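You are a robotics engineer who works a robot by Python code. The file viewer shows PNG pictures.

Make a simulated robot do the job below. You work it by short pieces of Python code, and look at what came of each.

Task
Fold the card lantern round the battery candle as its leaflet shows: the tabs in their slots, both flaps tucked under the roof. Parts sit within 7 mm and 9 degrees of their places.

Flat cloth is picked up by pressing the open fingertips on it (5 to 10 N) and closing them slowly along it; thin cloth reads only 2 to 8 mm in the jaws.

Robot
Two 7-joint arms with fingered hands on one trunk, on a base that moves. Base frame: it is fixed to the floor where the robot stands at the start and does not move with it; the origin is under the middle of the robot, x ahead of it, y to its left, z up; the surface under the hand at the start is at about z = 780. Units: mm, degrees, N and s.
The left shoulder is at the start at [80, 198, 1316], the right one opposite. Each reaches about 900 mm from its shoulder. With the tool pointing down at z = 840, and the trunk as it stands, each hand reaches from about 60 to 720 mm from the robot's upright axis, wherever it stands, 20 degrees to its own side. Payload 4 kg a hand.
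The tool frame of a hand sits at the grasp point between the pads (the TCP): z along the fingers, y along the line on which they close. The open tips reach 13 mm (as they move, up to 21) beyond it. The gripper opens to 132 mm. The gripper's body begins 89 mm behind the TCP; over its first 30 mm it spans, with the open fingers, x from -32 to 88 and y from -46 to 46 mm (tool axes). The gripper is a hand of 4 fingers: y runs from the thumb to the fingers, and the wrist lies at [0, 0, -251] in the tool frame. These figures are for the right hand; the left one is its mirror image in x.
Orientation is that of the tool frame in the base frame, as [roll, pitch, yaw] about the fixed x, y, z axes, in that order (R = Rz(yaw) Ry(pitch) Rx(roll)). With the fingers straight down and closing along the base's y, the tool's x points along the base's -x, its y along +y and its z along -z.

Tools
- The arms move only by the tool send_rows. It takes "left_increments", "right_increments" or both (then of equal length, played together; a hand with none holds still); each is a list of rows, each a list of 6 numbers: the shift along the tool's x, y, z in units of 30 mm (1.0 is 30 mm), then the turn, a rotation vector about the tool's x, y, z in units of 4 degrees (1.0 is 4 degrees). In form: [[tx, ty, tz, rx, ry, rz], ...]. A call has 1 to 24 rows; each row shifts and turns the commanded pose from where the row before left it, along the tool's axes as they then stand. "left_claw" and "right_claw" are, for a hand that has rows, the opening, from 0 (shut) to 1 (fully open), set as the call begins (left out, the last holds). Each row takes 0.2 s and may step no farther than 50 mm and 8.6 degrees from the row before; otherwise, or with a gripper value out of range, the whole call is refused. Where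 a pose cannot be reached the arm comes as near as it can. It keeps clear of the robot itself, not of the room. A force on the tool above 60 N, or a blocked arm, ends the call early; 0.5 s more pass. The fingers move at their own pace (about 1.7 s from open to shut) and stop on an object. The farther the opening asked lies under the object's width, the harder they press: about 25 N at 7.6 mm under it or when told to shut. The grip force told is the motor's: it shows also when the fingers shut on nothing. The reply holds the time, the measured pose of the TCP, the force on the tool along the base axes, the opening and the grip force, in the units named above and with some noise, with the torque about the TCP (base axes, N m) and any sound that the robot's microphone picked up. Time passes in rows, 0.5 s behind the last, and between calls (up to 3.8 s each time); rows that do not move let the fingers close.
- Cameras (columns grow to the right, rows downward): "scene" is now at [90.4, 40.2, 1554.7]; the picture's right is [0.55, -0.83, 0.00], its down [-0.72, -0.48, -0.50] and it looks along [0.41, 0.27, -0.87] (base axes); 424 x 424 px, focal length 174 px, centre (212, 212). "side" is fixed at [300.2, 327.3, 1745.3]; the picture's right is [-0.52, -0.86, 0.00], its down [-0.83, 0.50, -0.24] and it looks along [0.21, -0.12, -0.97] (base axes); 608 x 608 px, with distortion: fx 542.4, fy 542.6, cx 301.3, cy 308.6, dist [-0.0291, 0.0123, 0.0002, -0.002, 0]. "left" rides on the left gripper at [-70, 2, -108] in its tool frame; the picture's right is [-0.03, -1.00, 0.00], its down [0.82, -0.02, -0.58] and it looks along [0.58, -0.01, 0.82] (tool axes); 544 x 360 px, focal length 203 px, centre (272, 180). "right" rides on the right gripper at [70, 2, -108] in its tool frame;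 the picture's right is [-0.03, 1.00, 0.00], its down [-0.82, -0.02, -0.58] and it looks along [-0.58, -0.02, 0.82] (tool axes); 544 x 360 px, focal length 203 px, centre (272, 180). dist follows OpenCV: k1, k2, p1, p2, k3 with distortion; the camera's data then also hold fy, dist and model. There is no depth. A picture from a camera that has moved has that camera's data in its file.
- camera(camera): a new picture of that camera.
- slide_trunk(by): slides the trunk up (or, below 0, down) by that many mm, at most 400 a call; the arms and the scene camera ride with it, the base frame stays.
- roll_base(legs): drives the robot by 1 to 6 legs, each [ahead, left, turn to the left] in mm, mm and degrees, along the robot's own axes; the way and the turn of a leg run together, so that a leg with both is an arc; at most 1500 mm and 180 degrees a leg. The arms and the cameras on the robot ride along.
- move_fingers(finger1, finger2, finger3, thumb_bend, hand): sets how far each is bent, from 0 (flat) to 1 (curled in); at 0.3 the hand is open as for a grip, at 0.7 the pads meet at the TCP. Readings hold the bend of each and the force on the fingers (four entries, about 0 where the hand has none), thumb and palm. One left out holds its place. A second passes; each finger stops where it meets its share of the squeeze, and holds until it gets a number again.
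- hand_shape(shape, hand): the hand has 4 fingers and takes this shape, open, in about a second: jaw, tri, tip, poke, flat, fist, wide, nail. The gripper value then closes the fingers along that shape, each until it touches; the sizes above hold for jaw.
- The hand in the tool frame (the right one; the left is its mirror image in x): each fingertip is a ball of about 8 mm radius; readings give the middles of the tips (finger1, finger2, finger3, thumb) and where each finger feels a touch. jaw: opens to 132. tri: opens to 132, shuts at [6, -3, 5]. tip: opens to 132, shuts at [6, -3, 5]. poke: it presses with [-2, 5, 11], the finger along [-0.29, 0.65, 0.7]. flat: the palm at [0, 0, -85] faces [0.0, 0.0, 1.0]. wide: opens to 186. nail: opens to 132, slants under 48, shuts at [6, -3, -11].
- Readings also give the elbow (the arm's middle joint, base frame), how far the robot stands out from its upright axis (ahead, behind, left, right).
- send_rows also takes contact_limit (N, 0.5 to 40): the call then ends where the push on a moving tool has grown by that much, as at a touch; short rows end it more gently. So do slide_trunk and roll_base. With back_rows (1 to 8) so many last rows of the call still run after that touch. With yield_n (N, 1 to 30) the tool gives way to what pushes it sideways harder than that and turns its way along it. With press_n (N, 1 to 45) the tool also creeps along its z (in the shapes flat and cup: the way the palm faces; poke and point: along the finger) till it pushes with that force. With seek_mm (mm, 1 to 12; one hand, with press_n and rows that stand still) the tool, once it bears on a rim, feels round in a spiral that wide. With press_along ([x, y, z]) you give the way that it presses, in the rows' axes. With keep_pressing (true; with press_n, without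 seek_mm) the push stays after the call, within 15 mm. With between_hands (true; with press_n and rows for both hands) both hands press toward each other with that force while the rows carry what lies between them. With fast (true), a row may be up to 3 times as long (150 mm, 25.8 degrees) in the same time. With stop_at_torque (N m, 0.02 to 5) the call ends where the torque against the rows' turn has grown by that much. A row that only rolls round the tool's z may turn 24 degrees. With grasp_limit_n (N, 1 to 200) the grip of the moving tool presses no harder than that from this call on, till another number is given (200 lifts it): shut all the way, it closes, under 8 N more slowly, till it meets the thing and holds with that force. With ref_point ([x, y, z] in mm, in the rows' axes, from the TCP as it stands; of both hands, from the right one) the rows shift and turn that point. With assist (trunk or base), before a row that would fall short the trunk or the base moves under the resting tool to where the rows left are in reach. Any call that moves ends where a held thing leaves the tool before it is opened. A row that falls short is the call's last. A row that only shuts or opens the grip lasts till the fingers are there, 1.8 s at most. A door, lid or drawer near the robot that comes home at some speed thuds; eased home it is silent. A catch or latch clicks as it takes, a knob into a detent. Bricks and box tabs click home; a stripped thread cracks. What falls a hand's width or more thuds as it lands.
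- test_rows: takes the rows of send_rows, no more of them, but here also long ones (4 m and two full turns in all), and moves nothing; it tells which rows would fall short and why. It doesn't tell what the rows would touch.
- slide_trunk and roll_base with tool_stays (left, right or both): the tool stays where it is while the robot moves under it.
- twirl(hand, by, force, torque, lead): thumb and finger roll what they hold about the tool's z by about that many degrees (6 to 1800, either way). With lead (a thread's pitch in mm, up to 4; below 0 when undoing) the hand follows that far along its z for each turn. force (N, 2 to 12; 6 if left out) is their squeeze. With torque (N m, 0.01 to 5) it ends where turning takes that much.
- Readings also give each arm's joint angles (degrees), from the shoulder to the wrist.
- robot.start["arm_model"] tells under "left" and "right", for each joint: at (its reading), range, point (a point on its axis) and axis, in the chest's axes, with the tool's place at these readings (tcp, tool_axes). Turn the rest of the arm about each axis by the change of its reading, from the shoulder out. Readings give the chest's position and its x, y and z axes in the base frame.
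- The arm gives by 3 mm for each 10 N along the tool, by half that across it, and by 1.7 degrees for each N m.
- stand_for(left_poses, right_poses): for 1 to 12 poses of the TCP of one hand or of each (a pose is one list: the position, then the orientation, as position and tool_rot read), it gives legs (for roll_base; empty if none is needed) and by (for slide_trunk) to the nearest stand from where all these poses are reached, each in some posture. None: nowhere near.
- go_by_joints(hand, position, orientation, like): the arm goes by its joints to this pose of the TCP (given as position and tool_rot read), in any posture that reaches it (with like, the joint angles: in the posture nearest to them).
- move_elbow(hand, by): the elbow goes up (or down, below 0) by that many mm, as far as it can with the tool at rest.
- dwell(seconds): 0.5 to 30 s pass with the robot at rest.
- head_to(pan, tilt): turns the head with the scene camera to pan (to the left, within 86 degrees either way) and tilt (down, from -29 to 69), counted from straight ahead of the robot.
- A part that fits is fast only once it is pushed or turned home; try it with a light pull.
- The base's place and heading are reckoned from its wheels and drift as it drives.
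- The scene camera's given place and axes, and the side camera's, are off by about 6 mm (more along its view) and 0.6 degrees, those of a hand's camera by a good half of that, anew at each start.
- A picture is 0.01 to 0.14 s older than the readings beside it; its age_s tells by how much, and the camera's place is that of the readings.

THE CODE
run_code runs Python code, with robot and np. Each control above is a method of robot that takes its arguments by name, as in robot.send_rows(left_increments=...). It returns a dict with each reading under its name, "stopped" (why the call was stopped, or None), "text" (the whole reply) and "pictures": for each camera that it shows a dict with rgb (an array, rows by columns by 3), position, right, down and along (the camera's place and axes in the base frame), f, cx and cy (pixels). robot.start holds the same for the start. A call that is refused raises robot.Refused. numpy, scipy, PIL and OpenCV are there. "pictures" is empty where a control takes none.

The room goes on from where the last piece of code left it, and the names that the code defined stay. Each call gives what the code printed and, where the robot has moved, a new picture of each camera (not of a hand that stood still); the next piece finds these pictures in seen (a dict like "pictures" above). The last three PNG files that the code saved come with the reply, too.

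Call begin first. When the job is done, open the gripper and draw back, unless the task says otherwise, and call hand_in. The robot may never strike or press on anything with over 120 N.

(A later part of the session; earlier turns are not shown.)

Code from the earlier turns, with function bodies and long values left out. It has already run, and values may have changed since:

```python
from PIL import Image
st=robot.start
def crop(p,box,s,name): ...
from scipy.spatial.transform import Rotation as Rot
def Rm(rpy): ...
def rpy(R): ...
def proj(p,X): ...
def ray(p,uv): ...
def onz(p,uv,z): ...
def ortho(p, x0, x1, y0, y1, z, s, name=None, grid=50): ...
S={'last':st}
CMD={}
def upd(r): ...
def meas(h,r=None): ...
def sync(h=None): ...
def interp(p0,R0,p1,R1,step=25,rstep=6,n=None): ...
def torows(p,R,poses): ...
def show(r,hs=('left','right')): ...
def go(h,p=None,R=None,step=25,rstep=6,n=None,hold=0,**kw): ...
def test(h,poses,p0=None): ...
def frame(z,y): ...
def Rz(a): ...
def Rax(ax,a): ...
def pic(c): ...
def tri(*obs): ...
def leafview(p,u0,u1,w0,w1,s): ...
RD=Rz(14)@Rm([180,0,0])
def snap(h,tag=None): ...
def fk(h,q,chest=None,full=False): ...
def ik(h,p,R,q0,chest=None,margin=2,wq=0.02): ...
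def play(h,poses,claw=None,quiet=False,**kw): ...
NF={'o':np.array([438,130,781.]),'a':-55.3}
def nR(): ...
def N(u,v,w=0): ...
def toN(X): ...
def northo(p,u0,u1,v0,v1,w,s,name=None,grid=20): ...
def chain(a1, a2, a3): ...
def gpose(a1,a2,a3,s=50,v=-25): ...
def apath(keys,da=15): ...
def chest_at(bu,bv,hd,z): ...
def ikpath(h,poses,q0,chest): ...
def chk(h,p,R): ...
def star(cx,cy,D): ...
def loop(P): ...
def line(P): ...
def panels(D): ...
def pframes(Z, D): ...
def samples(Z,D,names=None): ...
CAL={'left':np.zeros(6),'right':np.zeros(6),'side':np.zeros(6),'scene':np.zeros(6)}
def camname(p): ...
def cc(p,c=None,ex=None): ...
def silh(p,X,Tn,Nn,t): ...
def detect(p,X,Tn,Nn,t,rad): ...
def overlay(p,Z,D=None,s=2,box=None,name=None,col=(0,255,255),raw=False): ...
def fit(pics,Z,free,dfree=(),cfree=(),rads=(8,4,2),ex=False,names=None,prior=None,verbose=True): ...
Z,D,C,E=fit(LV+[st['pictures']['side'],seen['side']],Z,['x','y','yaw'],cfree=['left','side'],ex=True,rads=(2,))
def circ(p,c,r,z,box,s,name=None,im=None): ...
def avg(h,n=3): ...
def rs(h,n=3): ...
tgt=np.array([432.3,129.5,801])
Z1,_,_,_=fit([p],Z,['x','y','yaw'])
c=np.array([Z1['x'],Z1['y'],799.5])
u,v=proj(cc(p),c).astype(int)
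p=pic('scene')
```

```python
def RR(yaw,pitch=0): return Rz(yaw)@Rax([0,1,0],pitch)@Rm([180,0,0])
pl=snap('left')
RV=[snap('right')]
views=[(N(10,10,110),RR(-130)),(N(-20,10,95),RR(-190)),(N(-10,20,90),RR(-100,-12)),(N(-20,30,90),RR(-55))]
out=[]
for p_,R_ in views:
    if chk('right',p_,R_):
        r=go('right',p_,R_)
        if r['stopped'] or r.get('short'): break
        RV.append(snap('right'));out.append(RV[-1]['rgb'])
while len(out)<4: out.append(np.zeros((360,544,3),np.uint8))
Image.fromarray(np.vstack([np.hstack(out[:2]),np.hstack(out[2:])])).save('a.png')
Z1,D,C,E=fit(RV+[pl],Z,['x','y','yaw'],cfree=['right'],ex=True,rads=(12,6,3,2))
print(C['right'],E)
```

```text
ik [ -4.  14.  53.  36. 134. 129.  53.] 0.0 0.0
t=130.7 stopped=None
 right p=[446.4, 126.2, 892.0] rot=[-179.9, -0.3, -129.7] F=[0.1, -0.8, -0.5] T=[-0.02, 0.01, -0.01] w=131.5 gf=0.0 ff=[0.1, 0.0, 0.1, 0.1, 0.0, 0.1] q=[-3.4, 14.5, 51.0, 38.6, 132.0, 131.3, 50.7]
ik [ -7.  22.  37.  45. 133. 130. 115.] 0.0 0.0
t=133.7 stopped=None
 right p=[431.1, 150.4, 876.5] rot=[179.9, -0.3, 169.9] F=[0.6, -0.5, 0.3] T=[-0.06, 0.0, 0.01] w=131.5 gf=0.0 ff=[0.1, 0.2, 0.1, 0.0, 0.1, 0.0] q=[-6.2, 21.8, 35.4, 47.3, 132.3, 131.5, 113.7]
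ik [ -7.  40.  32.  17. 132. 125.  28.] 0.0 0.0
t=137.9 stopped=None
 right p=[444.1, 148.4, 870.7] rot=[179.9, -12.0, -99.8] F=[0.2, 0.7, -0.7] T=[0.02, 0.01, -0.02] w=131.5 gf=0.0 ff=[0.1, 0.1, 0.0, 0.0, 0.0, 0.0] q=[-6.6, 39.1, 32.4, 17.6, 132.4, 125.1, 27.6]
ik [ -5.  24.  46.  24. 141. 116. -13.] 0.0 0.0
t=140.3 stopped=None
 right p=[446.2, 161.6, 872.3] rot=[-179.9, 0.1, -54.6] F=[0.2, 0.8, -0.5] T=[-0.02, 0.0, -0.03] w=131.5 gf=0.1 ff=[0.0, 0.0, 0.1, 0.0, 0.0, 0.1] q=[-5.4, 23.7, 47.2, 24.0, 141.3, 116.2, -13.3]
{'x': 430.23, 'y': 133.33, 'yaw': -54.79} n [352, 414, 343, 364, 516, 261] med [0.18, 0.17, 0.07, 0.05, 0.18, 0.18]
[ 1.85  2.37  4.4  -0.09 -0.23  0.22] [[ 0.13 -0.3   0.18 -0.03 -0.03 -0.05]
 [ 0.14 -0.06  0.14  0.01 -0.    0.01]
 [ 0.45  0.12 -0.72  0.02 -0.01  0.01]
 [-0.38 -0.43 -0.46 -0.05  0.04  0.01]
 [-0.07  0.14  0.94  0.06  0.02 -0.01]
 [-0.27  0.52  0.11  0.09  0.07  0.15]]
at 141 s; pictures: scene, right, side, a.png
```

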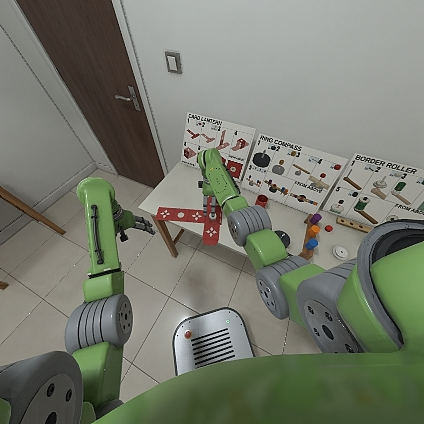

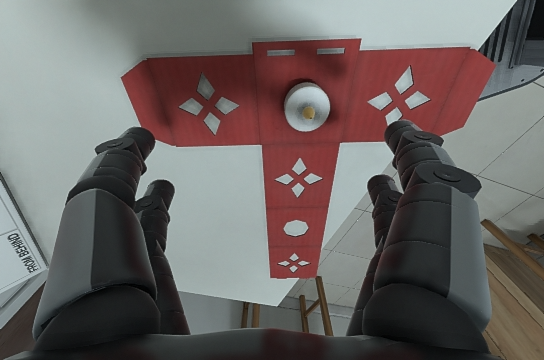

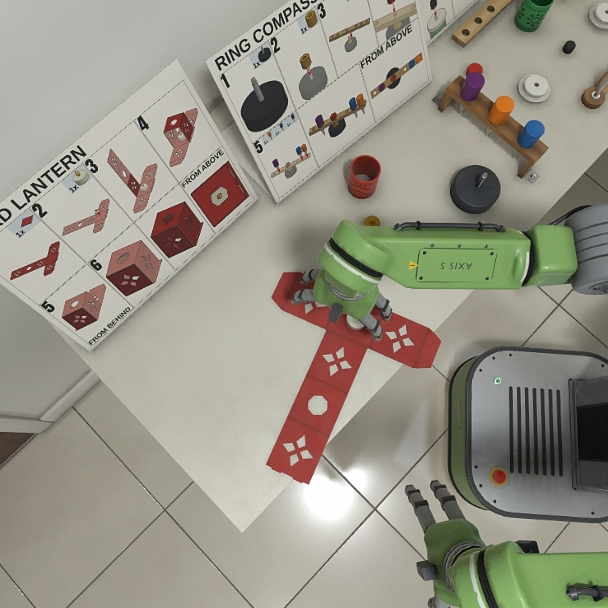

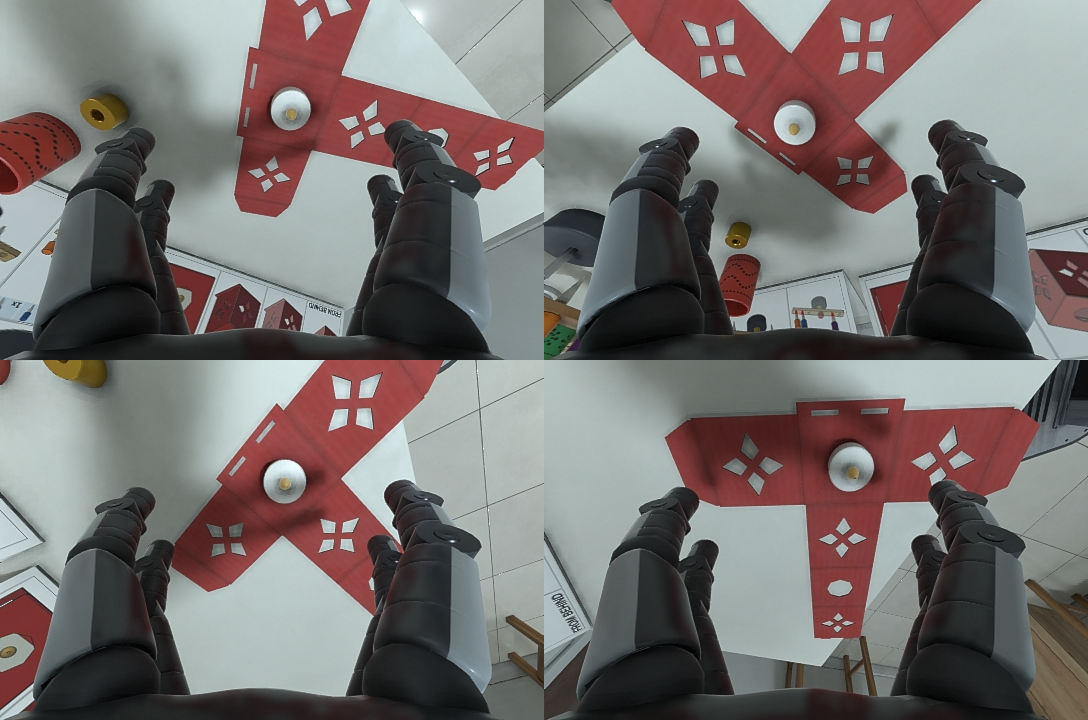

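```python
CAL.update(C)
ZTRUE=dict(Z); Z=dict(Z1)
NF['o']=np.array([Z['x'],Z['y'],Z['z']]);NF['a']=Z['yaw']
SIDE={'R':Rz(Z['yaw']-ZTRUE['yaw']),'a':np.array([ZTRUE['x'],ZTRUE['y'],0]),'b':np.array([Z['x'],Z['y'],0])}
_cc=cc
def cc(p,c=None,ex=None):
    q=_cc(p,c,ex)
    if 'dist' in p:
        q['position']=SIDE['R']@(q['position']-SIDE['a'])+SIDE['b']
        for k in ('right','down','along'): q[k]=SIDE['R']@q[k]
    return q
northo(cc(seen['side']),-460,260,-260,330,-0.9,2,'a.png',grid=50)
northo(cc(seen['side']),-340,-200,-90,50,-0.9,7,'b.png',grid=10)
def RH(t=25): return nR()@Rax([0,1,0],t)@Rm([180,0,0])
print(nR().T@RH())
PATH=apath([(0,0,0),(90,5,5),(85,35,75),(85,70,103),(90,90,90)],20)
poses=[gpose(*a,s=43,v=-29) for a in PATH]
cp=np.array(S['last']['chest position']);cR=np.array(S['last']['chest axes']).T
print(toN(cp))
for z in (1300,1220):
    ch=(np.array([cp[0],cp[1],z]),cR)
    q,e,ea=ik('right',N(-41,107,17),RH(),S['last']['right_joint angles'],ch); print('right',q.round(),e,ea)
    m=len(poses)//2
    q,e,ea=ik('left',*poses[m],[-40,-10,30,70,-60,-55,-55],ch)
    qa,ea=ikpath('left',poses[m::-1],q,ch); qb,eb=ikpath('left',poses[m:],q,ch)
    print(np.c_[np.array(PATH),np.vstack([qa[::-1],qb[1:]]),np.r_[ea[::-1],eb[1:]]].round())
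```

```text
[[ 0.91  0.   -0.42]
 [-0.   -1.   -0.  ]
 [-0.42  0.   -0.91]]
[  63.45 -605.34  527.7 ]
right [ -0.  52. -12.  51. 162.  97.  -9.] 19.499267705407593 11.839369430558607
[[   0.    0.    0.   -2.    5.   19.   29.  -41.   47.   10.    0.]
 [  18.    1.    1.   -4.  -13.   37.   44.  -46.   32.    7.    0.]
 [  36.    2.    2.   -9.  -23.   47.   56.  -49.   18.   -1.    0.]
 [  54.    3.    3.  -18.  -27.   47.   68.  -47.    3.  -15.    0.]
 [  72.    4.    4.  -30.  -19.   31.   85.  -49.  -14.  -25.    0.]
 [  90.    5.    5.  -41.  -13.   27.   85.  -61.  -26.  -27.    0.]
 [  89.   11.   19.  -44.  -13.   28.   82.  -66.  -29.  -40.    0.]
 [  88.   17.   33.  -46.  -12.   29.   78.  -72.  -31.  -52.    0.]
 [  87.   23.   47.  -48.  -11.   29.   74.  -77.  -32.  -64.    0.]
 [  86.   29.   61.  -49.  -10.   29.   70.  -83.  -34.  -75.    0.]
 [  85.   35.   75.  -50.   -9.   29.   65.  -89.  -35.  -87.    0.]
 [  85.   44.   82.  -51.   -7.   28.   61.  -94.  -36.  -96.    0.]
 [  85.   52.   89.  -51.   -6.   27.   57.  -99.  -38. -105.    0.]
 [  85.   61.   96.  -50.   -4.   27.   53. -104.  -39. -114.    0.]
 [  85.   70.  103.  -50.   -3.   26.   49. -108.  -40. -124.    0.]
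 [  90.   90.   90.  -51.    4.   20.   41. -115.  -45. -125.    0.]]
right [  3.  55. -12.  57. 162. 112. -17.] 8.34073707007508 5.160267871957372
[[   0.    0.    0.   -2.    4.   -3.   77.  130.  -26. -119.    0.]
 [  18.    1.    1.   -4.   -4.    5.   89.   94.  -19. -105.    0.]
 [  36.    2.    2.   -9.  -13.   21.   92.   53.  -17.  -83.    0.]
 [  54.    3.    3.  -18.  -23.   40.   88.   12.  -17.  -63.    0.]
 [  72.    4.    4.  -30.  -25.   46.   88.  -21.  -24.  -48.    0.]
 [  90.    5.    5.  -41.  -20.   43.   87.  -39.  -33.  -48.    0.]
 [  89.   11.   19.  -44.  -19.   44.   84.  -45.  -35.  -60.    0.]
 [  88.   17.   33.  -46.  -18.   44.   81.  -51.  -36.  -73.    0.]
 [  87.   23.   47.  -48.  -17.   44.   77.  -57.  -36.  -85.    0.]
 [  86.   29.   61.  -49.  -17.   44.   73.  -63.  -36.  -98.    0.]
 [  85.   35.   75.  -50.  -17.   45.   70.  -69.  -35. -110.    0.]
 [  85.   44.   82.  -51.  -16.   44.   66.  -74.  -35. -119.    0.]
 [  85.   52.   89.  -51.  -16.   44.   63.  -80.  -35. -129.    0.]
 [  85.   61.   96.  -50.  -15.   44.   59.  -85.  -35. -138.    0.]
 [  85.   70.  103.  -50.  -15.   44.   56.  -91.  -35. -148.    0.]
 [  90.   90.   90.  -51.  -11.   38.   51.  -99.  -37. -149.    0.]]
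at 141 s; pictures: a.png, b.png
```

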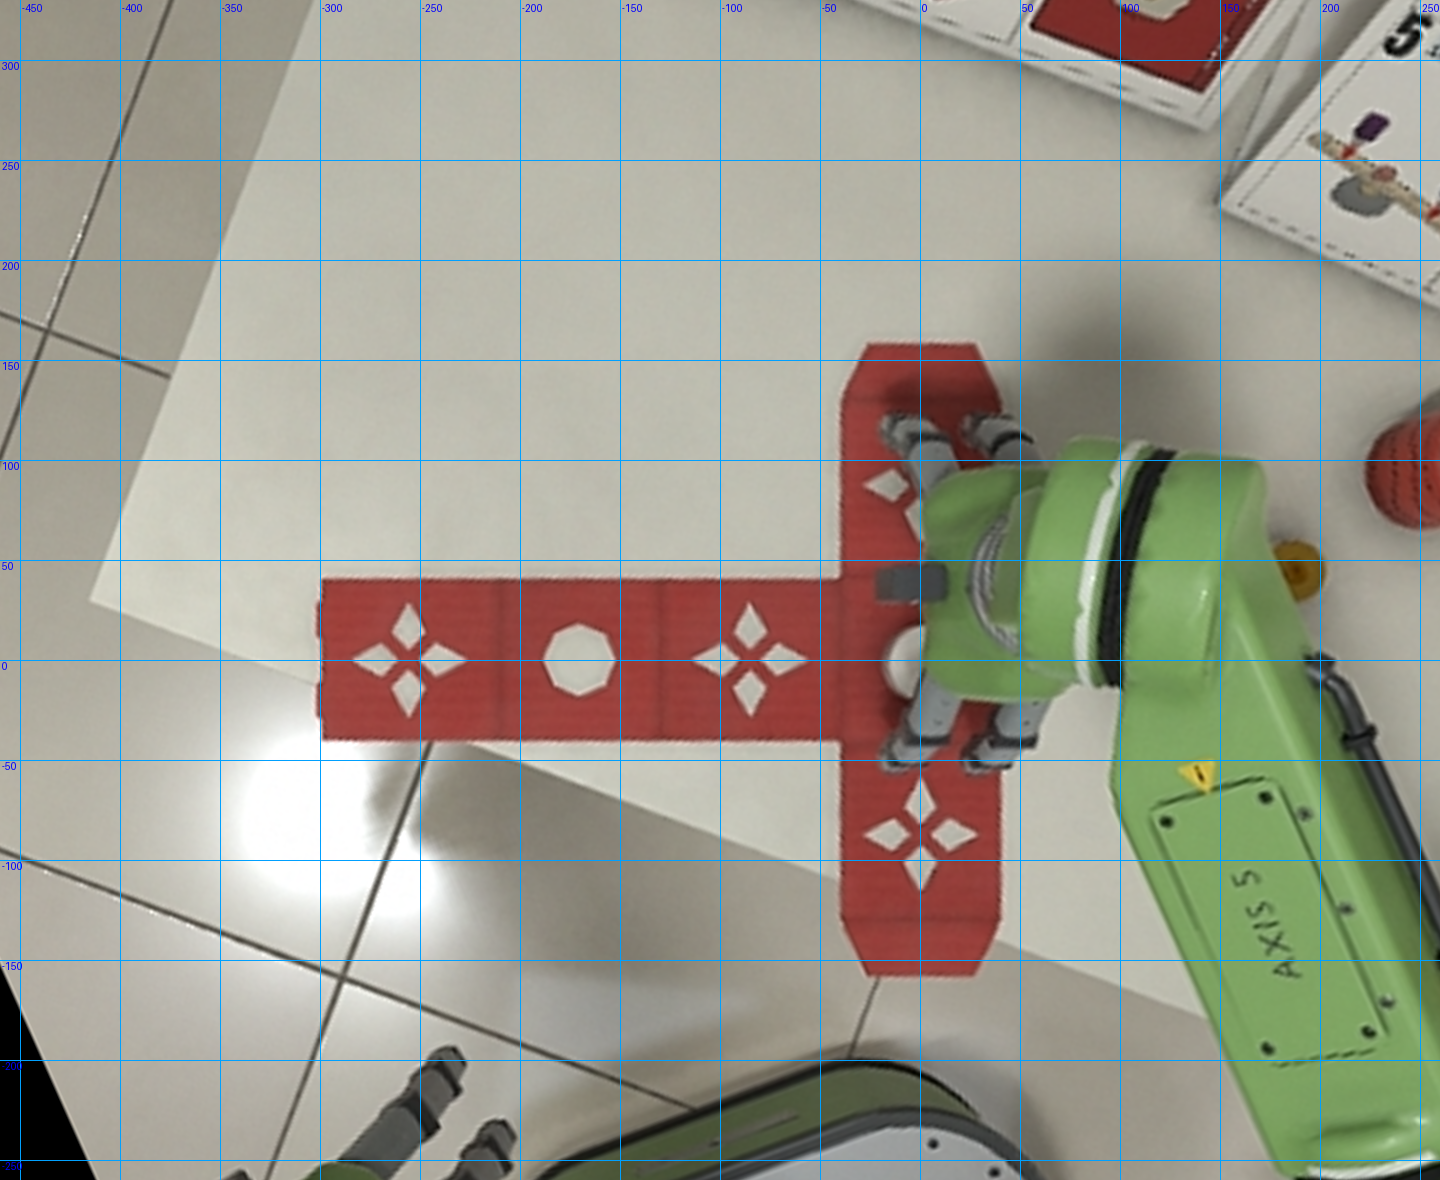

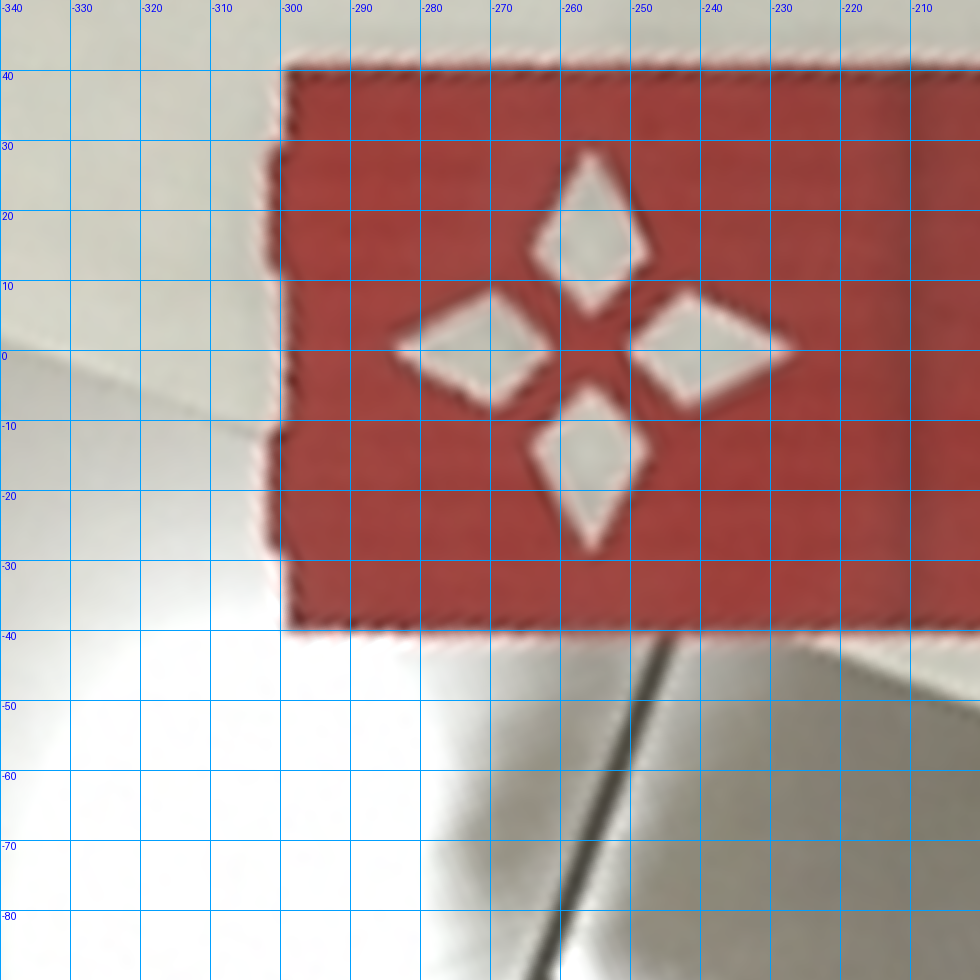

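```python
def intool(q,P,R):
    q=dict(q);q['position']=R.T@(q['position']-P)
    for k in ('right','down','along'): q[k]=R.T@q[k]
    return q
s0=intool(_cc(st['pictures']['side']),np.array(st['right_position']),Rm(st['right_tool_rot']))
s1=intool(cc(seen['side']),*meas('right'))
uv1=proj(cc(seen['side']),N(-21,38,-0.9))
print(uv1,tri((s0,(439,223)),(s1,uv1)))
crop(st['pictures']['side'],(370,170,530,340),5,'a.png')
crop(seen['side'],(280,210,440,380),5,'b.png')
def allik(h,p,R,ch=None):
    best=[]
    for q5,q6 in [(130,110),(-40,-110),(40,110),(-130,-110)]:
        for q7 in (-110,0,110):
            q,e,ea=ik(h,p,R,[0,30,30,30,q5,q6,q7],ch)
            if e+ea<1 and not any(np.abs(q[4:]-b[4:]).max()<40 for b in best): best.append(q)
    return [b.round() for b in best]
for z in (1300,1240):
    ch=(np.array([cp[0],cp[1],z]),cR)
    for t in (10,20,30):
        print(z,t,allik('right',N(-35,100,17),RH(t),ch))
```

```text
[331.94 321.3 ] (array([ -54.73,   -4.04, -135.32]), [3.911859400390947, 3.448265708217663])
1300 10 []
1300 20 [array([   3.,   60.,   -4.,   19.,   44.,  -83., -146.])]
1300 30 [array([   7.,   55.,   -1.,   20.,   55.,  -83., -153.])]
1240 10 [array([ -1.,  53.,   9.,  27., 157., 102., -12.]), array([  -1.,   52.,   16.,   17.,   39.,  -98., -130.])]
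1240 20 [array([   3.,   45.,   22.,   21.,   49.,  -98., -135.])]
1240 30 [array([   7.,   41.,   22.,   24.,   59.,  -97., -141.])]
at 141 s; pictures: a.png, b.png
```

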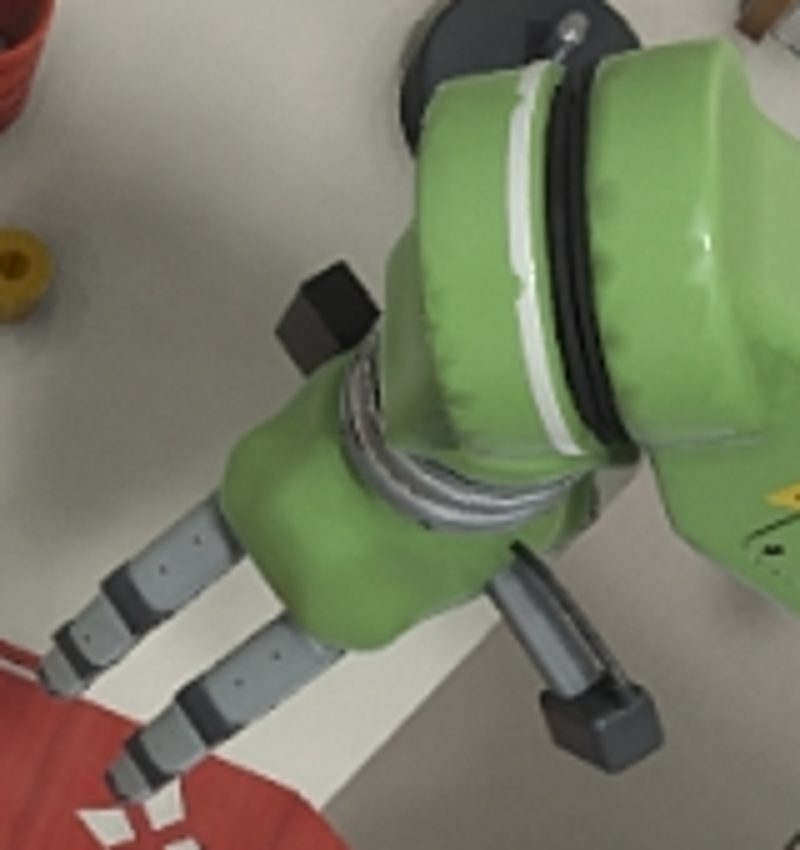

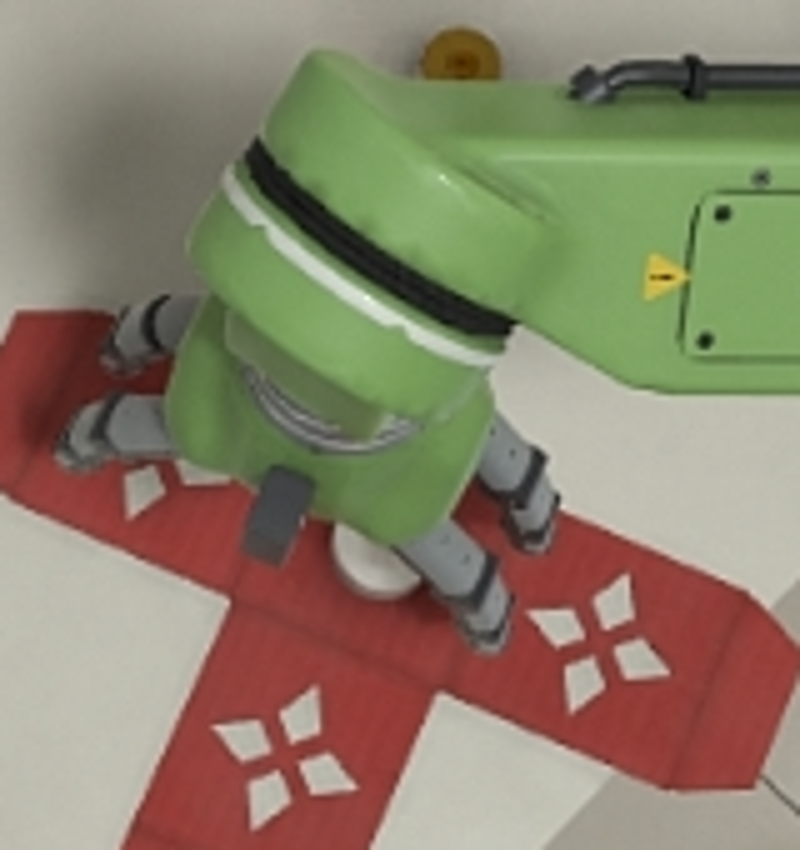

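```python
rs('right')
go('right',N(40,-10,230),RR(-55))
r=upd(robot.slide_trunk(by=1250-S['last']['chest position'][2]))
upd(robot.dwell(seconds=.5));sync()
P_,R_=N(10,20,190),RH(30)
sol=allik('right',P_,R_);print(sol)
like=[s for s in sol if s[5]<0][0]
r=upd(robot.go_by_joints(hand='right',position=[float(x) for x in P_],orientation=[float(x) for x in rpy(R_)],like=[float(x) for x in like]));show(r)
upd(robot.dwell(seconds=.5));sync()
def gpose(a1,a2,a3,s=43,v=-28,beta=15):
    P,ds=chain(a1,a2,a3); c=P[2]+ds[2]*s
    d=nR()@np.array([ds[2][0],0,ds[2][1]]); z=nR()@np.array([0,1.,0]); y=np.cross(z,d)
    return N(c[0],v,c[1]),frame(z*np.cos(np.radians(beta))+d*np.sin(np.radians(beta)),y)
PATH=apath([(6,4,2),(30,18,5),(90,20,5),(85,22,45),(85,30,90),(85,55,100),(87,75,100),(90,90,90)],16)
poses=[gpose(*a) for a in PATH]
m=len(poses)//2
q,e,ea=ik('left',*poses[m],[-40,-10,30,70,-60,-55,-55])
qa,ea=ikpath('left',poses[m::-1],q,None); qb,eb=ikpath('left',poses[m:],q,None)
QL=np.vstack([qa[::-1],qb[1:]])
print(np.c_[np.array(PATH),QL,np.r_[ea[::-1],eb[1:]]].round())
```

```text
t=144.2 stopped=None
 right p=[445.7, 95.4, 1010.9] rot=[-179.9, 0.1, -55.3] F=[-0.6, 0.5, 0.4] T=[0.0, 0.02, 0.0] w=131.5 gf=0.1 ff=[0.0, 0.0, 0.0, 0.0, 0.0, 0.0] q=[-1.6, 7.3, 83.7, 20.1, 123.4, 143.8, -34.4]
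[array([ 10.,  18.,  44.,  62., 149., 153., -37.]), array([  10.,    8.,   83.,   18.,   75., -127., -117.])]
t=151.7 stopped=None
 left p=[79.3, 239.6, 884.4] rot=[-179.9, -0.1, 69.3] F=[0.4, 0.4, 1.1] T=[0.01, -0.03, -0.02] w=131.6 gf=0.0 ff=[0.0, 0.0, 0.1, 0.1, 0.2, 0.1] q=[0.3, -21.6, 80.1, 52.2, 56.4, -143.3, -20.0]
 right p=[453.6, 135.8, 971.9] rot=[179.8, 30.2, -54.8] F=[-0.1, 0.2, 0.3] T=[-0.04, -0.02, -0.02] w=131.5 gf=0.0 ff=[0.1, 0.0, 0.1, 0.0, 0.0, 0.1] q=[10.2, 8.0, 67.6, 37.5, 79.7, -132.8, -110.9]
[[   6.    4.    2.  -13.   12.  -16.   74. -154.  -29.  158.    0.]
 [  14.    9.    3.  -14.    9.  -15.   81. -154.  -26.  143.    0.]
 [  22.   13.    4.  -16.    7.  -14.   87. -153.  -24.  127.    0.]
 [  30.   18.    5.  -18.    5.  -13.   91. -153.  -22.  112.    0.]
 [  45.   18.    5.  -23.    4.  -11.   97. -146.  -19.   87.    0.]
 [  60.   19.    5.  -29.    3.  -10.   99. -137.  -18.   60.    0.]
 [  75.   20.    5.  -35.    4.   -8.   99. -126.  -18.   34.    0.]
 [  90.   20.    5.  -41.    5.   -7.   97. -119.  -19.   11.    0.]
 [  88.   21.   18.  -40.    4.   -6.   97. -121.  -14.   -2.    0.]
 [  87.   21.   32.  -39.    3.   -5.   98. -118.   -9.  -19.    0.]
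 [  85.   22.   45.  -38.   -1.    3.   95. -100.   -5.  -50.    0.]
 [  85.   24.   56.  -38.  -14.   30.   78. -101.   -3.  -63.    0.]
 [  85.   26.   68.  -38.  -22.   48.   64. -105.   -3.  -72.    0.]
 [  85.   28.   79.  -38.  -28.   62.   52. -108.   -4.  -81.    0.]
 [  85.   30.   90.  -39.  -32.   74.   39. -110.   -6.  -90.    0.]
 [  85.   38.   93.  -41.  -32.   82.   27. -110.  -11.  -99.    0.]
 [  85.   47.   97.  -43.  -31.   88.   17. -109.  -15. -108.    0.]
 [  85.   55.  100.  -45.  -28.   90.    7. -107.  -20. -117.    0.]
 [  86.   65.  100.  -47.  -24.   88.    4. -102.  -25. -129.    0.]
 [  87.   75.  100.  -48.  -20.   83.    4.  -97.  -30. -141.    0.]
 [  90.   90.   90.  -50.  -15.   75.    4.  -97.  -35. -144.    0.]]
at 152 s; pictures: scene, right, left, side
```

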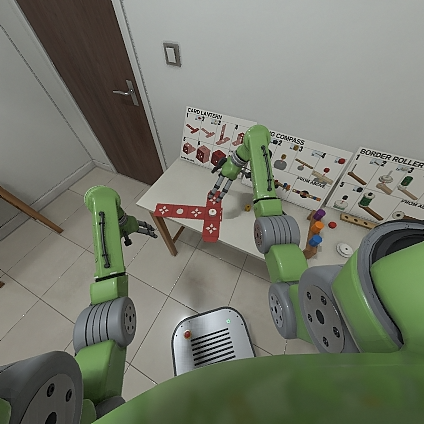

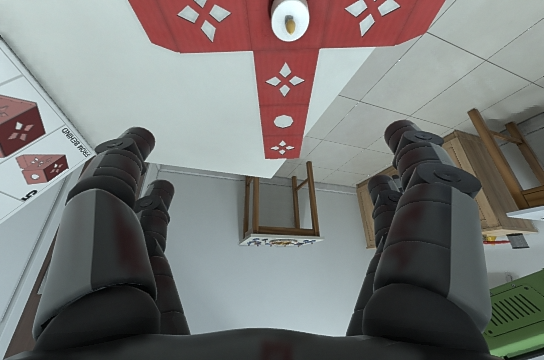

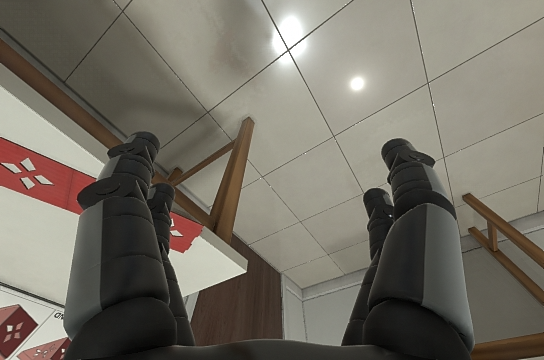

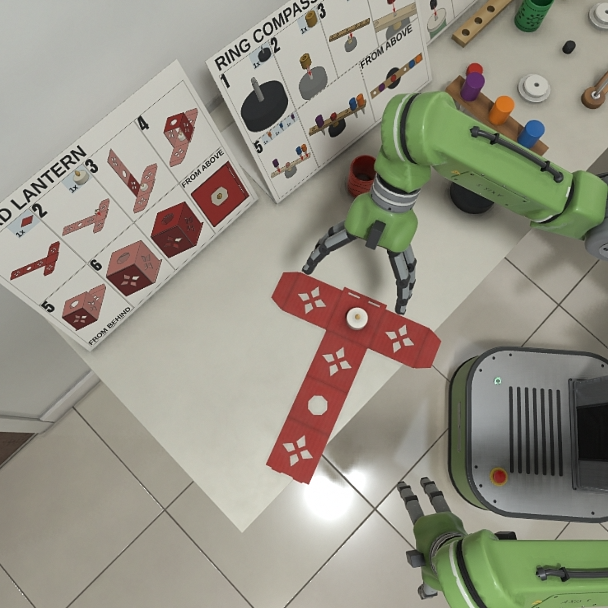

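```python
test('right',[(N(-33,106,60),RH(30)),(N(-33,106,20),RH(30))])
go('right',N(-33,106,60),RH(30),claw=0.06)
rs('right')
for beta in (0,7):
    poses=[gpose(*a,s=42,v=-31,beta=beta) for a in PATH]
    for seed in ([-40,-10,30,70,-60,-55,-55],):
        q,e,ea=ik('left',*poses[m],seed)
        qa,ea=ikpath('left',poses[m::-1],q,None); qb,eb=ikpath('left',poses[m:],q,None)
        QL=np.vstack([qa[::-1],qb[1:]])
        print(beta);print(np.c_[np.array(PATH),QL,np.r_[ea[::-1],eb[1:]]].round())
print(S['last']['chest position'])
```

```text
every row is in reach
right fingertips at the last pose, as now bent (base frame): [[445.0, 169.0, 788.0], [427.0, 194.0, 806.0], [548.0, 279.0, 806.0], [566.0, 254.0, 788.0]]
t=154.3 stopped=None
 right p=[498.2, 221.3, 840.8] rot=[179.9, 29.7, -55.0] F=[-0.7, -0.1, -0.2] T=[0.0, -0.01, 0.04] w=12.7 gf=0.0 ff=[0.1, 0.0, 0.0, 0.0, 0.1, 0.0] q=[7.4, 42.0, 21.7, 25.3, 59.7, -99.4, -138.7]
0
[[   6.    4.    2.   -2.    8.  -11.   77.  138.  -28. -138.    0.]
 [  14.    9.    3.   -4.    3.   -8.   86.  121.  -21. -137.    0.]
 [  22.   13.    4.   -7.   -0.   -4.   93.  100.  -16. -131.    0.]
 [  30.   18.    5.  -11.   -5.    3.   97.   68.  -12. -115.    0.]
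 [  45.   18.    5.  -19.  -18.   26.   90.   14.   -9.  -77.    0.]
 [  60.   19.    5.  -28.  -24.   40.   84.  -35.  -14.  -43.    0.]
 [  75.   20.    5.  -37.  -19.   35.   87.  -49.  -24.  -41.    0.]
 [  90.   20.    5.  -46.  -14.   32.   84.  -59.  -32.  -42.    0.]
 [  88.   21.   18.  -46.  -15.   34.   82.  -61.  -32.  -52.    0.]
 [  87.   21.   32.  -47.  -15.   35.   80.  -64.  -32.  -61.    0.]
 [  85.   22.   45.  -47.  -16.   36.   78.  -67.  -32.  -71.    0.]
 [  85.   24.   56.  -48.  -15.   36.   75.  -71.  -32.  -79.    0.]
 [  85.   26.   68.  -48.  -15.   36.   72.  -75.  -33.  -88.    0.]
 [  85.   28.   79.  -49.  -15.   37.   70.  -79.  -33.  -96.    0.]
 [  85.   30.   90.  -48.  -15.   37.   67.  -83.  -33. -105.    0.]
 [  85.   38.   93.  -49.  -14.   37.   64.  -87.  -34. -111.    0.]
 [  85.   47.   97.  -50.  -13.   36.   61.  -91.  -35. -118.    0.]
 [  85.   55.  100.  -50.  -12.   35.   58.  -95.  -36. -124.    0.]
 [  86.   65.  100.  -50.  -10.   34.   54.  -99.  -37. -130.    0.]
 [  87.   75.  100.  -50.   -8.   33.   51. -103.  -38. -135.    0.]
 [  90.   90.   90.  -51.   -4.   28.   47. -109.  -41. -135.    0.]]
7
[[   6.    4.    2.   -7.   10.  -16.   79.  -25.   23.    0.    0.]
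 [  14.    9.    3.   -8.    7.  -14.   87.  -26.   17.   -8.    0.]
 [  22.   13.    4.  -11.    4.  -12.   94.  -26.   12.  -19.    0.]
 [  30.   18.    5.  -14.    2.  -11.   99.  -21.    7.  -35.    0.]
 [  45.   18.    5.  -21.   -1.   -7.  104.  -93.   -3.   26.    0.]
 [  60.   19.    5.  -28.   -9.   11.   97.  -75.  -10.   -5.    0.]
 [  75.   20.    5.  -36.  -11.   18.   93.  -75.  -17.  -18.    0.]
 [  90.   20.    5.  -44.   -9.   19.   89.  -78.  -24.  -28.    0.]
 [  88.   21.   18.  -43.  -11.   23.   86.  -77.  -22.  -41.    0.]
 [  87.   21.   32.  -43.  -13.   27.   84.  -77.  -20.  -55.    0.]
 [  85.   22.   45.  -43.  -15.   31.   80.  -76.  -19.  -68.    0.]
 [  85.   24.   56.  -43.  -17.   36.   76.  -76.  -19.  -80.    0.]
 [  85.   26.   68.  -44.  -19.   41.   71.  -77.  -19.  -92.    0.]
 [  85.   28.   79.  -44.  -21.   46.   66.  -78.  -20. -103.    0.]
 [  85.   30.   90.  -44.  -23.   50.   61.  -80.  -21. -114.    0.]
 [  85.   38.   93.  -46.  -23.   52.   57.  -82.  -23. -122.    0.]
 [  85.   47.   97.  -47.  -22.   53.   53.  -84.  -25. -129.    0.]
 [  85.   55.  100.  -48.  -21.   54.   49.  -86.  -28. -137.    0.]
 [  86.   65.  100.  -49.  -19.   53.   45.  -89.  -31. -142.    0.]
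 [  87.   75.  100.  -50.  -17.   52.   42.  -92.  -33. -148.    0.]
 [  90.   90.   90.  -51.  -12.   46.   38.  -97.  -36. -148.    0.]]
[-25.0, -267.8, 1269.9]
at 156 s; pictures: scene, right, side
```

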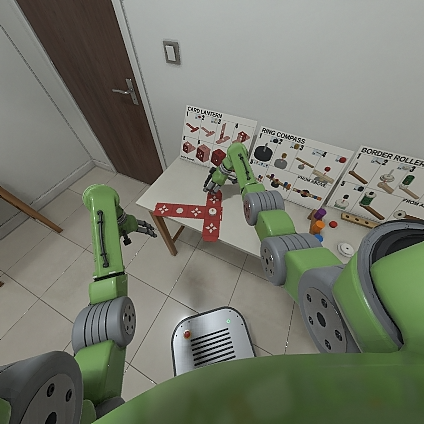

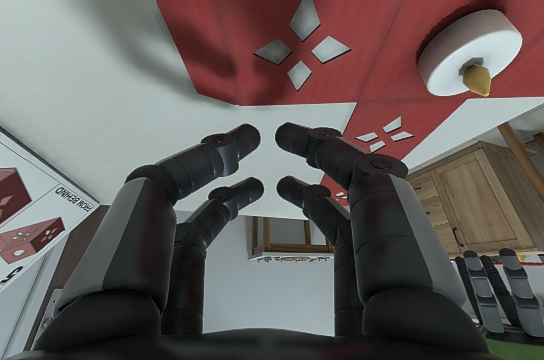

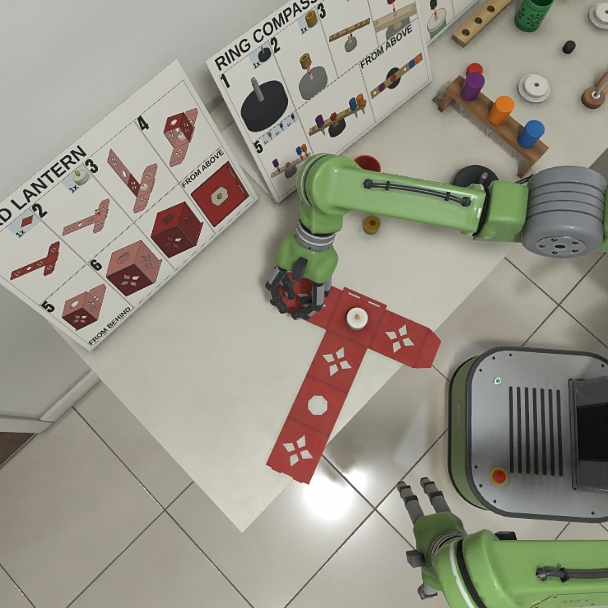

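```python
rs('left')
def gp(a,off=(0,0,0),beta=5):
    p,R=gpose(*a,s=42,v=-31,beta=beta); return p+nR()@np.array(off,float),R
P_,R_=gp((6,4,2),(0,-30,70))
go('left',CMD['left'][0]+[0,0,40],claw=0.1)
r=test('left',interp(*CMD['left'],P_,R_,n=10))
if 'every row' in r['text']:
    go('left',P_,R_,step=20,rstep=5)
    rs('left')
    test('left',[gp(a,(0,-10,50)) for a in PATH])
```

```text
t=158.2 stopped=None
 left p=[80.3, 238.9, 925.6] rot=[-179.9, -0.2, 69.3] F=[0.8, 0.6, 0.1] T=[-0.01, 0.03, -0.02] w=100.5 gf=0.1 ff=[0.1, 0.0, 0.0, 0.0, 0.1, 0.0] q=[0.2, -22.6, 91.2, 46.5, 64.6, -153.4, -11.6]
every row is in reach
left fingertips at the last pose, as now bent (base frame): [[258.0, 283.0, 931.0], [235.0, 310.0, 937.0], [223.0, 326.0, 839.0], [245.0, 301.0, 825.0]]
t=163.0 stopped=None
 left p=[235.1, 302.1, 881.7] rot=[89.1, -12.2, 130.3] F=[-0.1, -1.1, -0.8] T=[-0.01, -0.01, 0.03] w=11.4 gf=0.1 ff=[0.0, 0.0, 0.0, 0.1, 0.0, 0.1] q=[-4.7, -10.5, 6.1, 94.3, 99.6, -12.4, -105.5]
every row is in reach
left fingertips at the last pose, as now bent (base frame): [[419.0, 92.0, 900.0], [416.0, 90.0, 864.0], [432.0, 67.0, 864.0], [436.0, 70.0, 900.0]]
at 165 s; pictures: scene, left, side
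```

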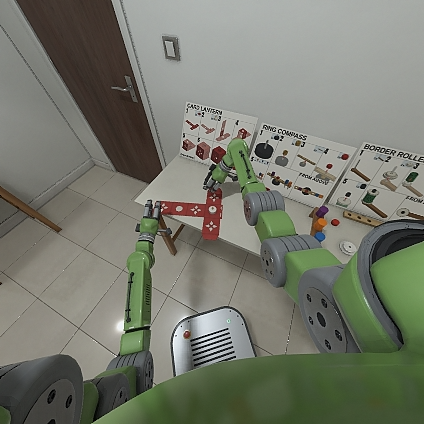

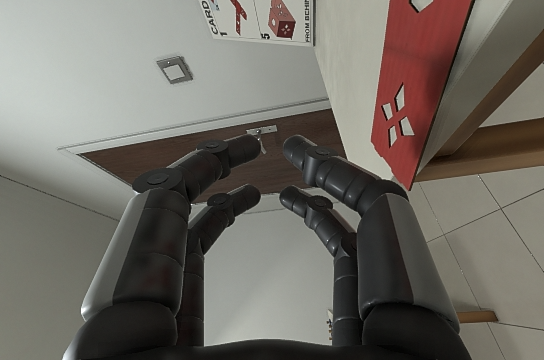

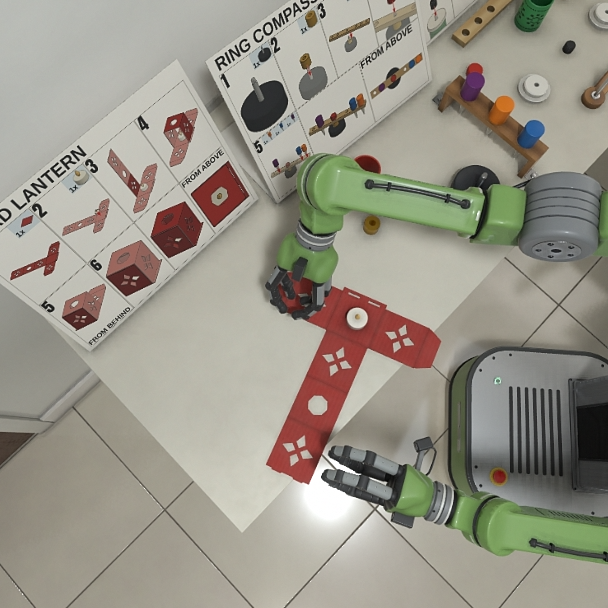

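```python
KEYS=[(6,4,2),(30,18,5),(60,20,5),(90,20,5),(85,22,45),(85,30,90),(85,55,100),(87,75,100),(90,90,90)]
off=(0,-10,30)
go('left',*gp(KEYS[0],off),step=10)
ims2=[]
for k0,k1 in zip(KEYS[:-1],KEYS[1:]):
    ps=[gp(a,off) for a in apath([k0,k1],3)[1:]]
    r=play('left',ps,quiet=True)
    pm,Rq=meas('left')
    print(k1,r['stopped'],'err',(toN(pm)-toN(ps[-1][0])).round(1),np.degrees(Rot.from_matrix(Rq@ps[-1][1].T).as_rotvec()).round(1),r['left_joint angles'],'R',toN(r['right_position']).round(1),r['chest position'][2],r['clock'])
    if r['stopped'] or r.get('short'): break
    if k1 in KEYS[3:6]: ims2.append(pic('side')['rgb'][100:560,200:608])
Image.fromarray(np.hstack(ims2)).save('a.png')
```

```text
t=166.0 stopped=None
 left p=[253.4, 313.7, 844.3] rot=[89.1, -11.8, 130.2] F=[0.2, 0.5, 0.3] T=[-0.03, -0.02, 0.0] w=11.4 gf=0.0 ff=[0.1, 0.1, 0.1, 0.0, 0.1, 0.1] q=[-5.9, 1.0, -7.3, 89.6, 132.1, -14.2, -137.2]
(30, 18, 5) None err [0.4 0.8 1.8] [ 0.2 -0.3  0. ] [-13.9, -22.2, 33.0, 85.1, 68.1, -4.0, -118.6] R [-31.8 107.5  58.6] 1251.6 169.3
(60, 20, 5) None err [0.2 2.9 2. ] [-0.2 -0.1  0.2] [-29.3, -48.8, 89.0, 48.2, 51.9, 13.7, -143.9] R [-31.7 107.4  58.7] 1252.9 171.9
!!! SHORT 39.835149289469484 11.448177258654257 ['clock: 174.2', 'left hand out of reach, approached as far as the arm can: row 7 (row 7: joint 3, 7 at its end (1 is at the shoulder); short by 7.0 mm and 2.0 degrees)', "left joints allow a turn about the tool's z of: [0.0, -360.0]", 'trunk travel left (down, up): [-666.0, 174.0]', 'robot x, y, heading: [-23.9, -271.5, 55.7]', 'stands out: [757.0, 275.0, 360.0, 333.0]', 'chest position: [-25.8, -268.4, 1250.4]', 'chest axes: [[0.5671, 0.8237, -0.0025], [-0.8237, 0.5671, 0.0006], [0.0019, 0.0017, 1.0]]', 'head pan, tilt: [-15.1, 55.1]', 'stops so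 far: 1']
(90, 20, 5) None err [-38.9   1.2   8.6] [-9.1 -6.9 -0.3] [-39.4, -48.0, 96.5, 38.4, 58.3, 22.7, -173.7] R [-31.6 107.4  58.6] 1250.4 174.2
Traceback (most recent call last):
  File "code29", line 13, in <module>
    Image.fromarray(np.hstack(ims2)).save('a.png')
                    ~~~~~~~~~^^^^^^
ValueError: need at least one array to concatenate
at 174 s; pictures: scene, left, side
```

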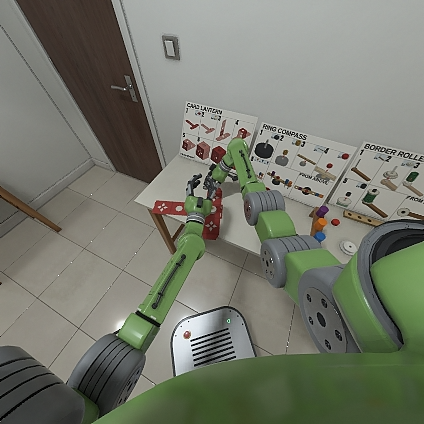

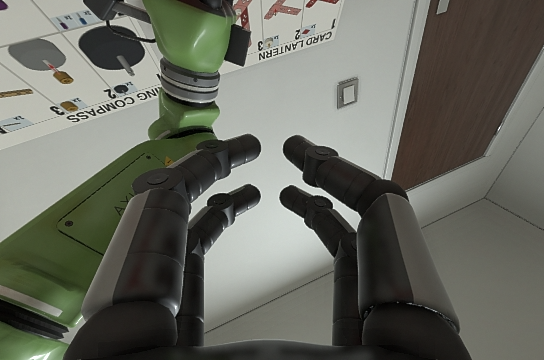

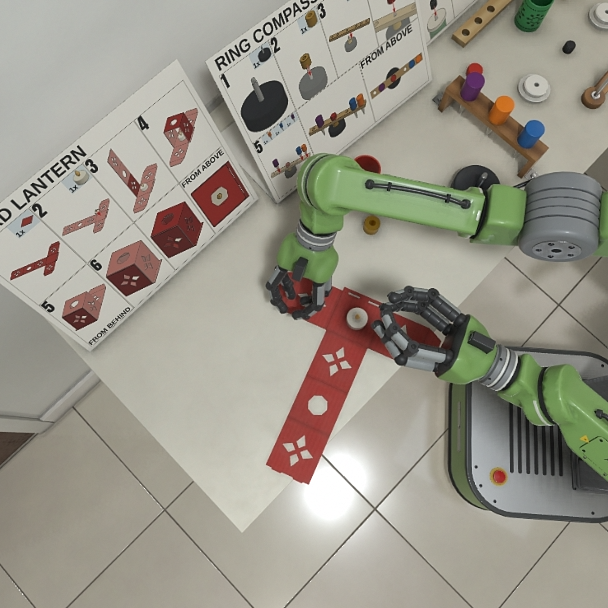

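```python
go('left',*gp((45,19,5),off),step=15,rstep=4)
P_,R_=gp((40,19,5),off)
r=upd(robot.go_by_joints(hand='left',position=[float(x) for x in P_],orientation=[float(x) for x in rpy(R_)],like=[-20,-10,10,95,-70,5,0]));show(r,('left',))
rs('left')
def dry(keys,off,beta=5):
    for k0,k1 in zip(keys[:-1],keys[1:]):
        ps=[gp(a,off,beta) for a in apath([k0,k1],3)[1:]]
        r=play('left',ps,quiet=True)
        pm,Rq=meas('left')
        print(k1,r['stopped'],'err',(toN(pm)-toN(ps[-1][0])).round(1),np.degrees(Rot.from_matrix(Rq@ps[-1][1].T).as_rotvec()).round(1),r['left_joint angles'],'R',toN(r['right_position']).round(1),r['chest position'][2],r['clock'])
        if r['stopped'] or r.get('short'): return False
        if k1 in KEYS[3:6]: ims2.append(pic('side')['rgb'][100:560,200:608])
    return True
ims2=[]
dry([(40,19,5),(20,12,4)]+KEYS,off)
if ims2: Image.fromarray(np.hstack(ims2)).save('a.png')
```

```text
t=176.5 stopped=None
 left p=[306.2, 237.5, 983.8] rot=[77.4, -68.8, 138.8] F=[0.6, 0.3, 0.4] T=[0.0, 0.02, 0.0] w=11.4 gf=0.0 ff=[0.1, 0.0, 0.0, 0.0, 0.0, 0.1] q=[-20.2, -39.5, 65.7, 67.5, 61.0, 2.2, -131.6]
t=179.1 stopped=None
 left p=[298.8, 247.8, 977.0] rot=[79.9, -63.6, 136.6] F=[0.6, 0.2, -0.1] T=[0.02, 0.03, 0.02] w=11.4 gf=0.2 ff=[0.1, 0.0, 0.0, 0.0, 0.1, 0.0] q=[-18.2, -34.4, 56.1, 72.4, 21.7, 0.8, -86.0]
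(20, 12, 4) None err [0.9 0.1 0.1] [ 0.3  0.2 -0.1] [-8.8, -1.5, -7.1, 102.2, 88.5, -8.8, -119.9] R [-31.8 107.5  58.6] 1254.2 183.2
(6, 4, 2) None err [ 1.2 -0.4 -1.6] [ 0.   0.4 -0.4] [-5.4, 3.8, -12.8, 91.4, 133.5, -15.6, -138.4] R [-31.9 107.5  58.6] 1254.2 185.8
(30, 18, 5) None err [ 0.8 -0.1 -1. ] [-0.  -0.1 -0.1] [-13.5, -14.0, 16.6, 96.4, 41.5, -7.1, -90.3] R [-31.8 107.6  58.6] 1248.5 189.2
(60, 20, 5) None err [ 1.8  1.2 -0.9] [ 0.2 -0.3  0.1] [-29.2, -21.2, 33.0, 94.4, -37.5, -16.3, -41.0] R [-31.6 107.6  58.5] 1249.9 191.7
(90, 20, 5) None err [-0.2  0.2  1. ] [-0.1  0.1 -0.1] [-45.3, -15.5, 31.9, 91.3, -54.4, -30.1, -49.9] R [-31.5 107.5  58.6] 1249.9 194.9
(85, 22, 45) None err [-0.7 -0.1 -1.4] [ 0.1  0.  -0.4] [-44.6, -20.6, 40.7, 83.9, -54.6, -26.1, -87.3] R [-31.6 107.4  58.6] 1249.9 198.4
(85, 30, 90) None err [ 0.  -0.1 -1.9] [ 0.1  0.3 -0.2] [-46.5, -25.2, 51.3, 70.9, -61.1, -27.0, -131.3] R [-31.5 107.5  58.6] 1249.9 202.3
(85, 55, 100) None err [ 1.6  0.2 -1.6] [-0.   0.2 -0.2] [-49.4, -23.4, 52.7, 61.5, -70.8, -31.1, -152.4] R [-31.5 107.5  58.6] 1249.9 205.2
(87, 75, 100) None err [-0.4  0.3 -0.2] [-0.1  0.2  0. ] [-50.8, -20.8, 50.9, 55.5, -78.9, -34.3, -163.1] R [-31.5 107.6  58.6] 1249.9 207.2
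(90, 90, 90) None err [-0.8 -0.7 -0.6] [ 0.3 -0.  -0.2] [-51.7, -17.1, 45.9, 52.8, -85.4, -36.3, -162.5] R [-31.5 107.6  58.6] 1249.9 208.6
at 209 s; pictures: scene, left, side, a.png
```

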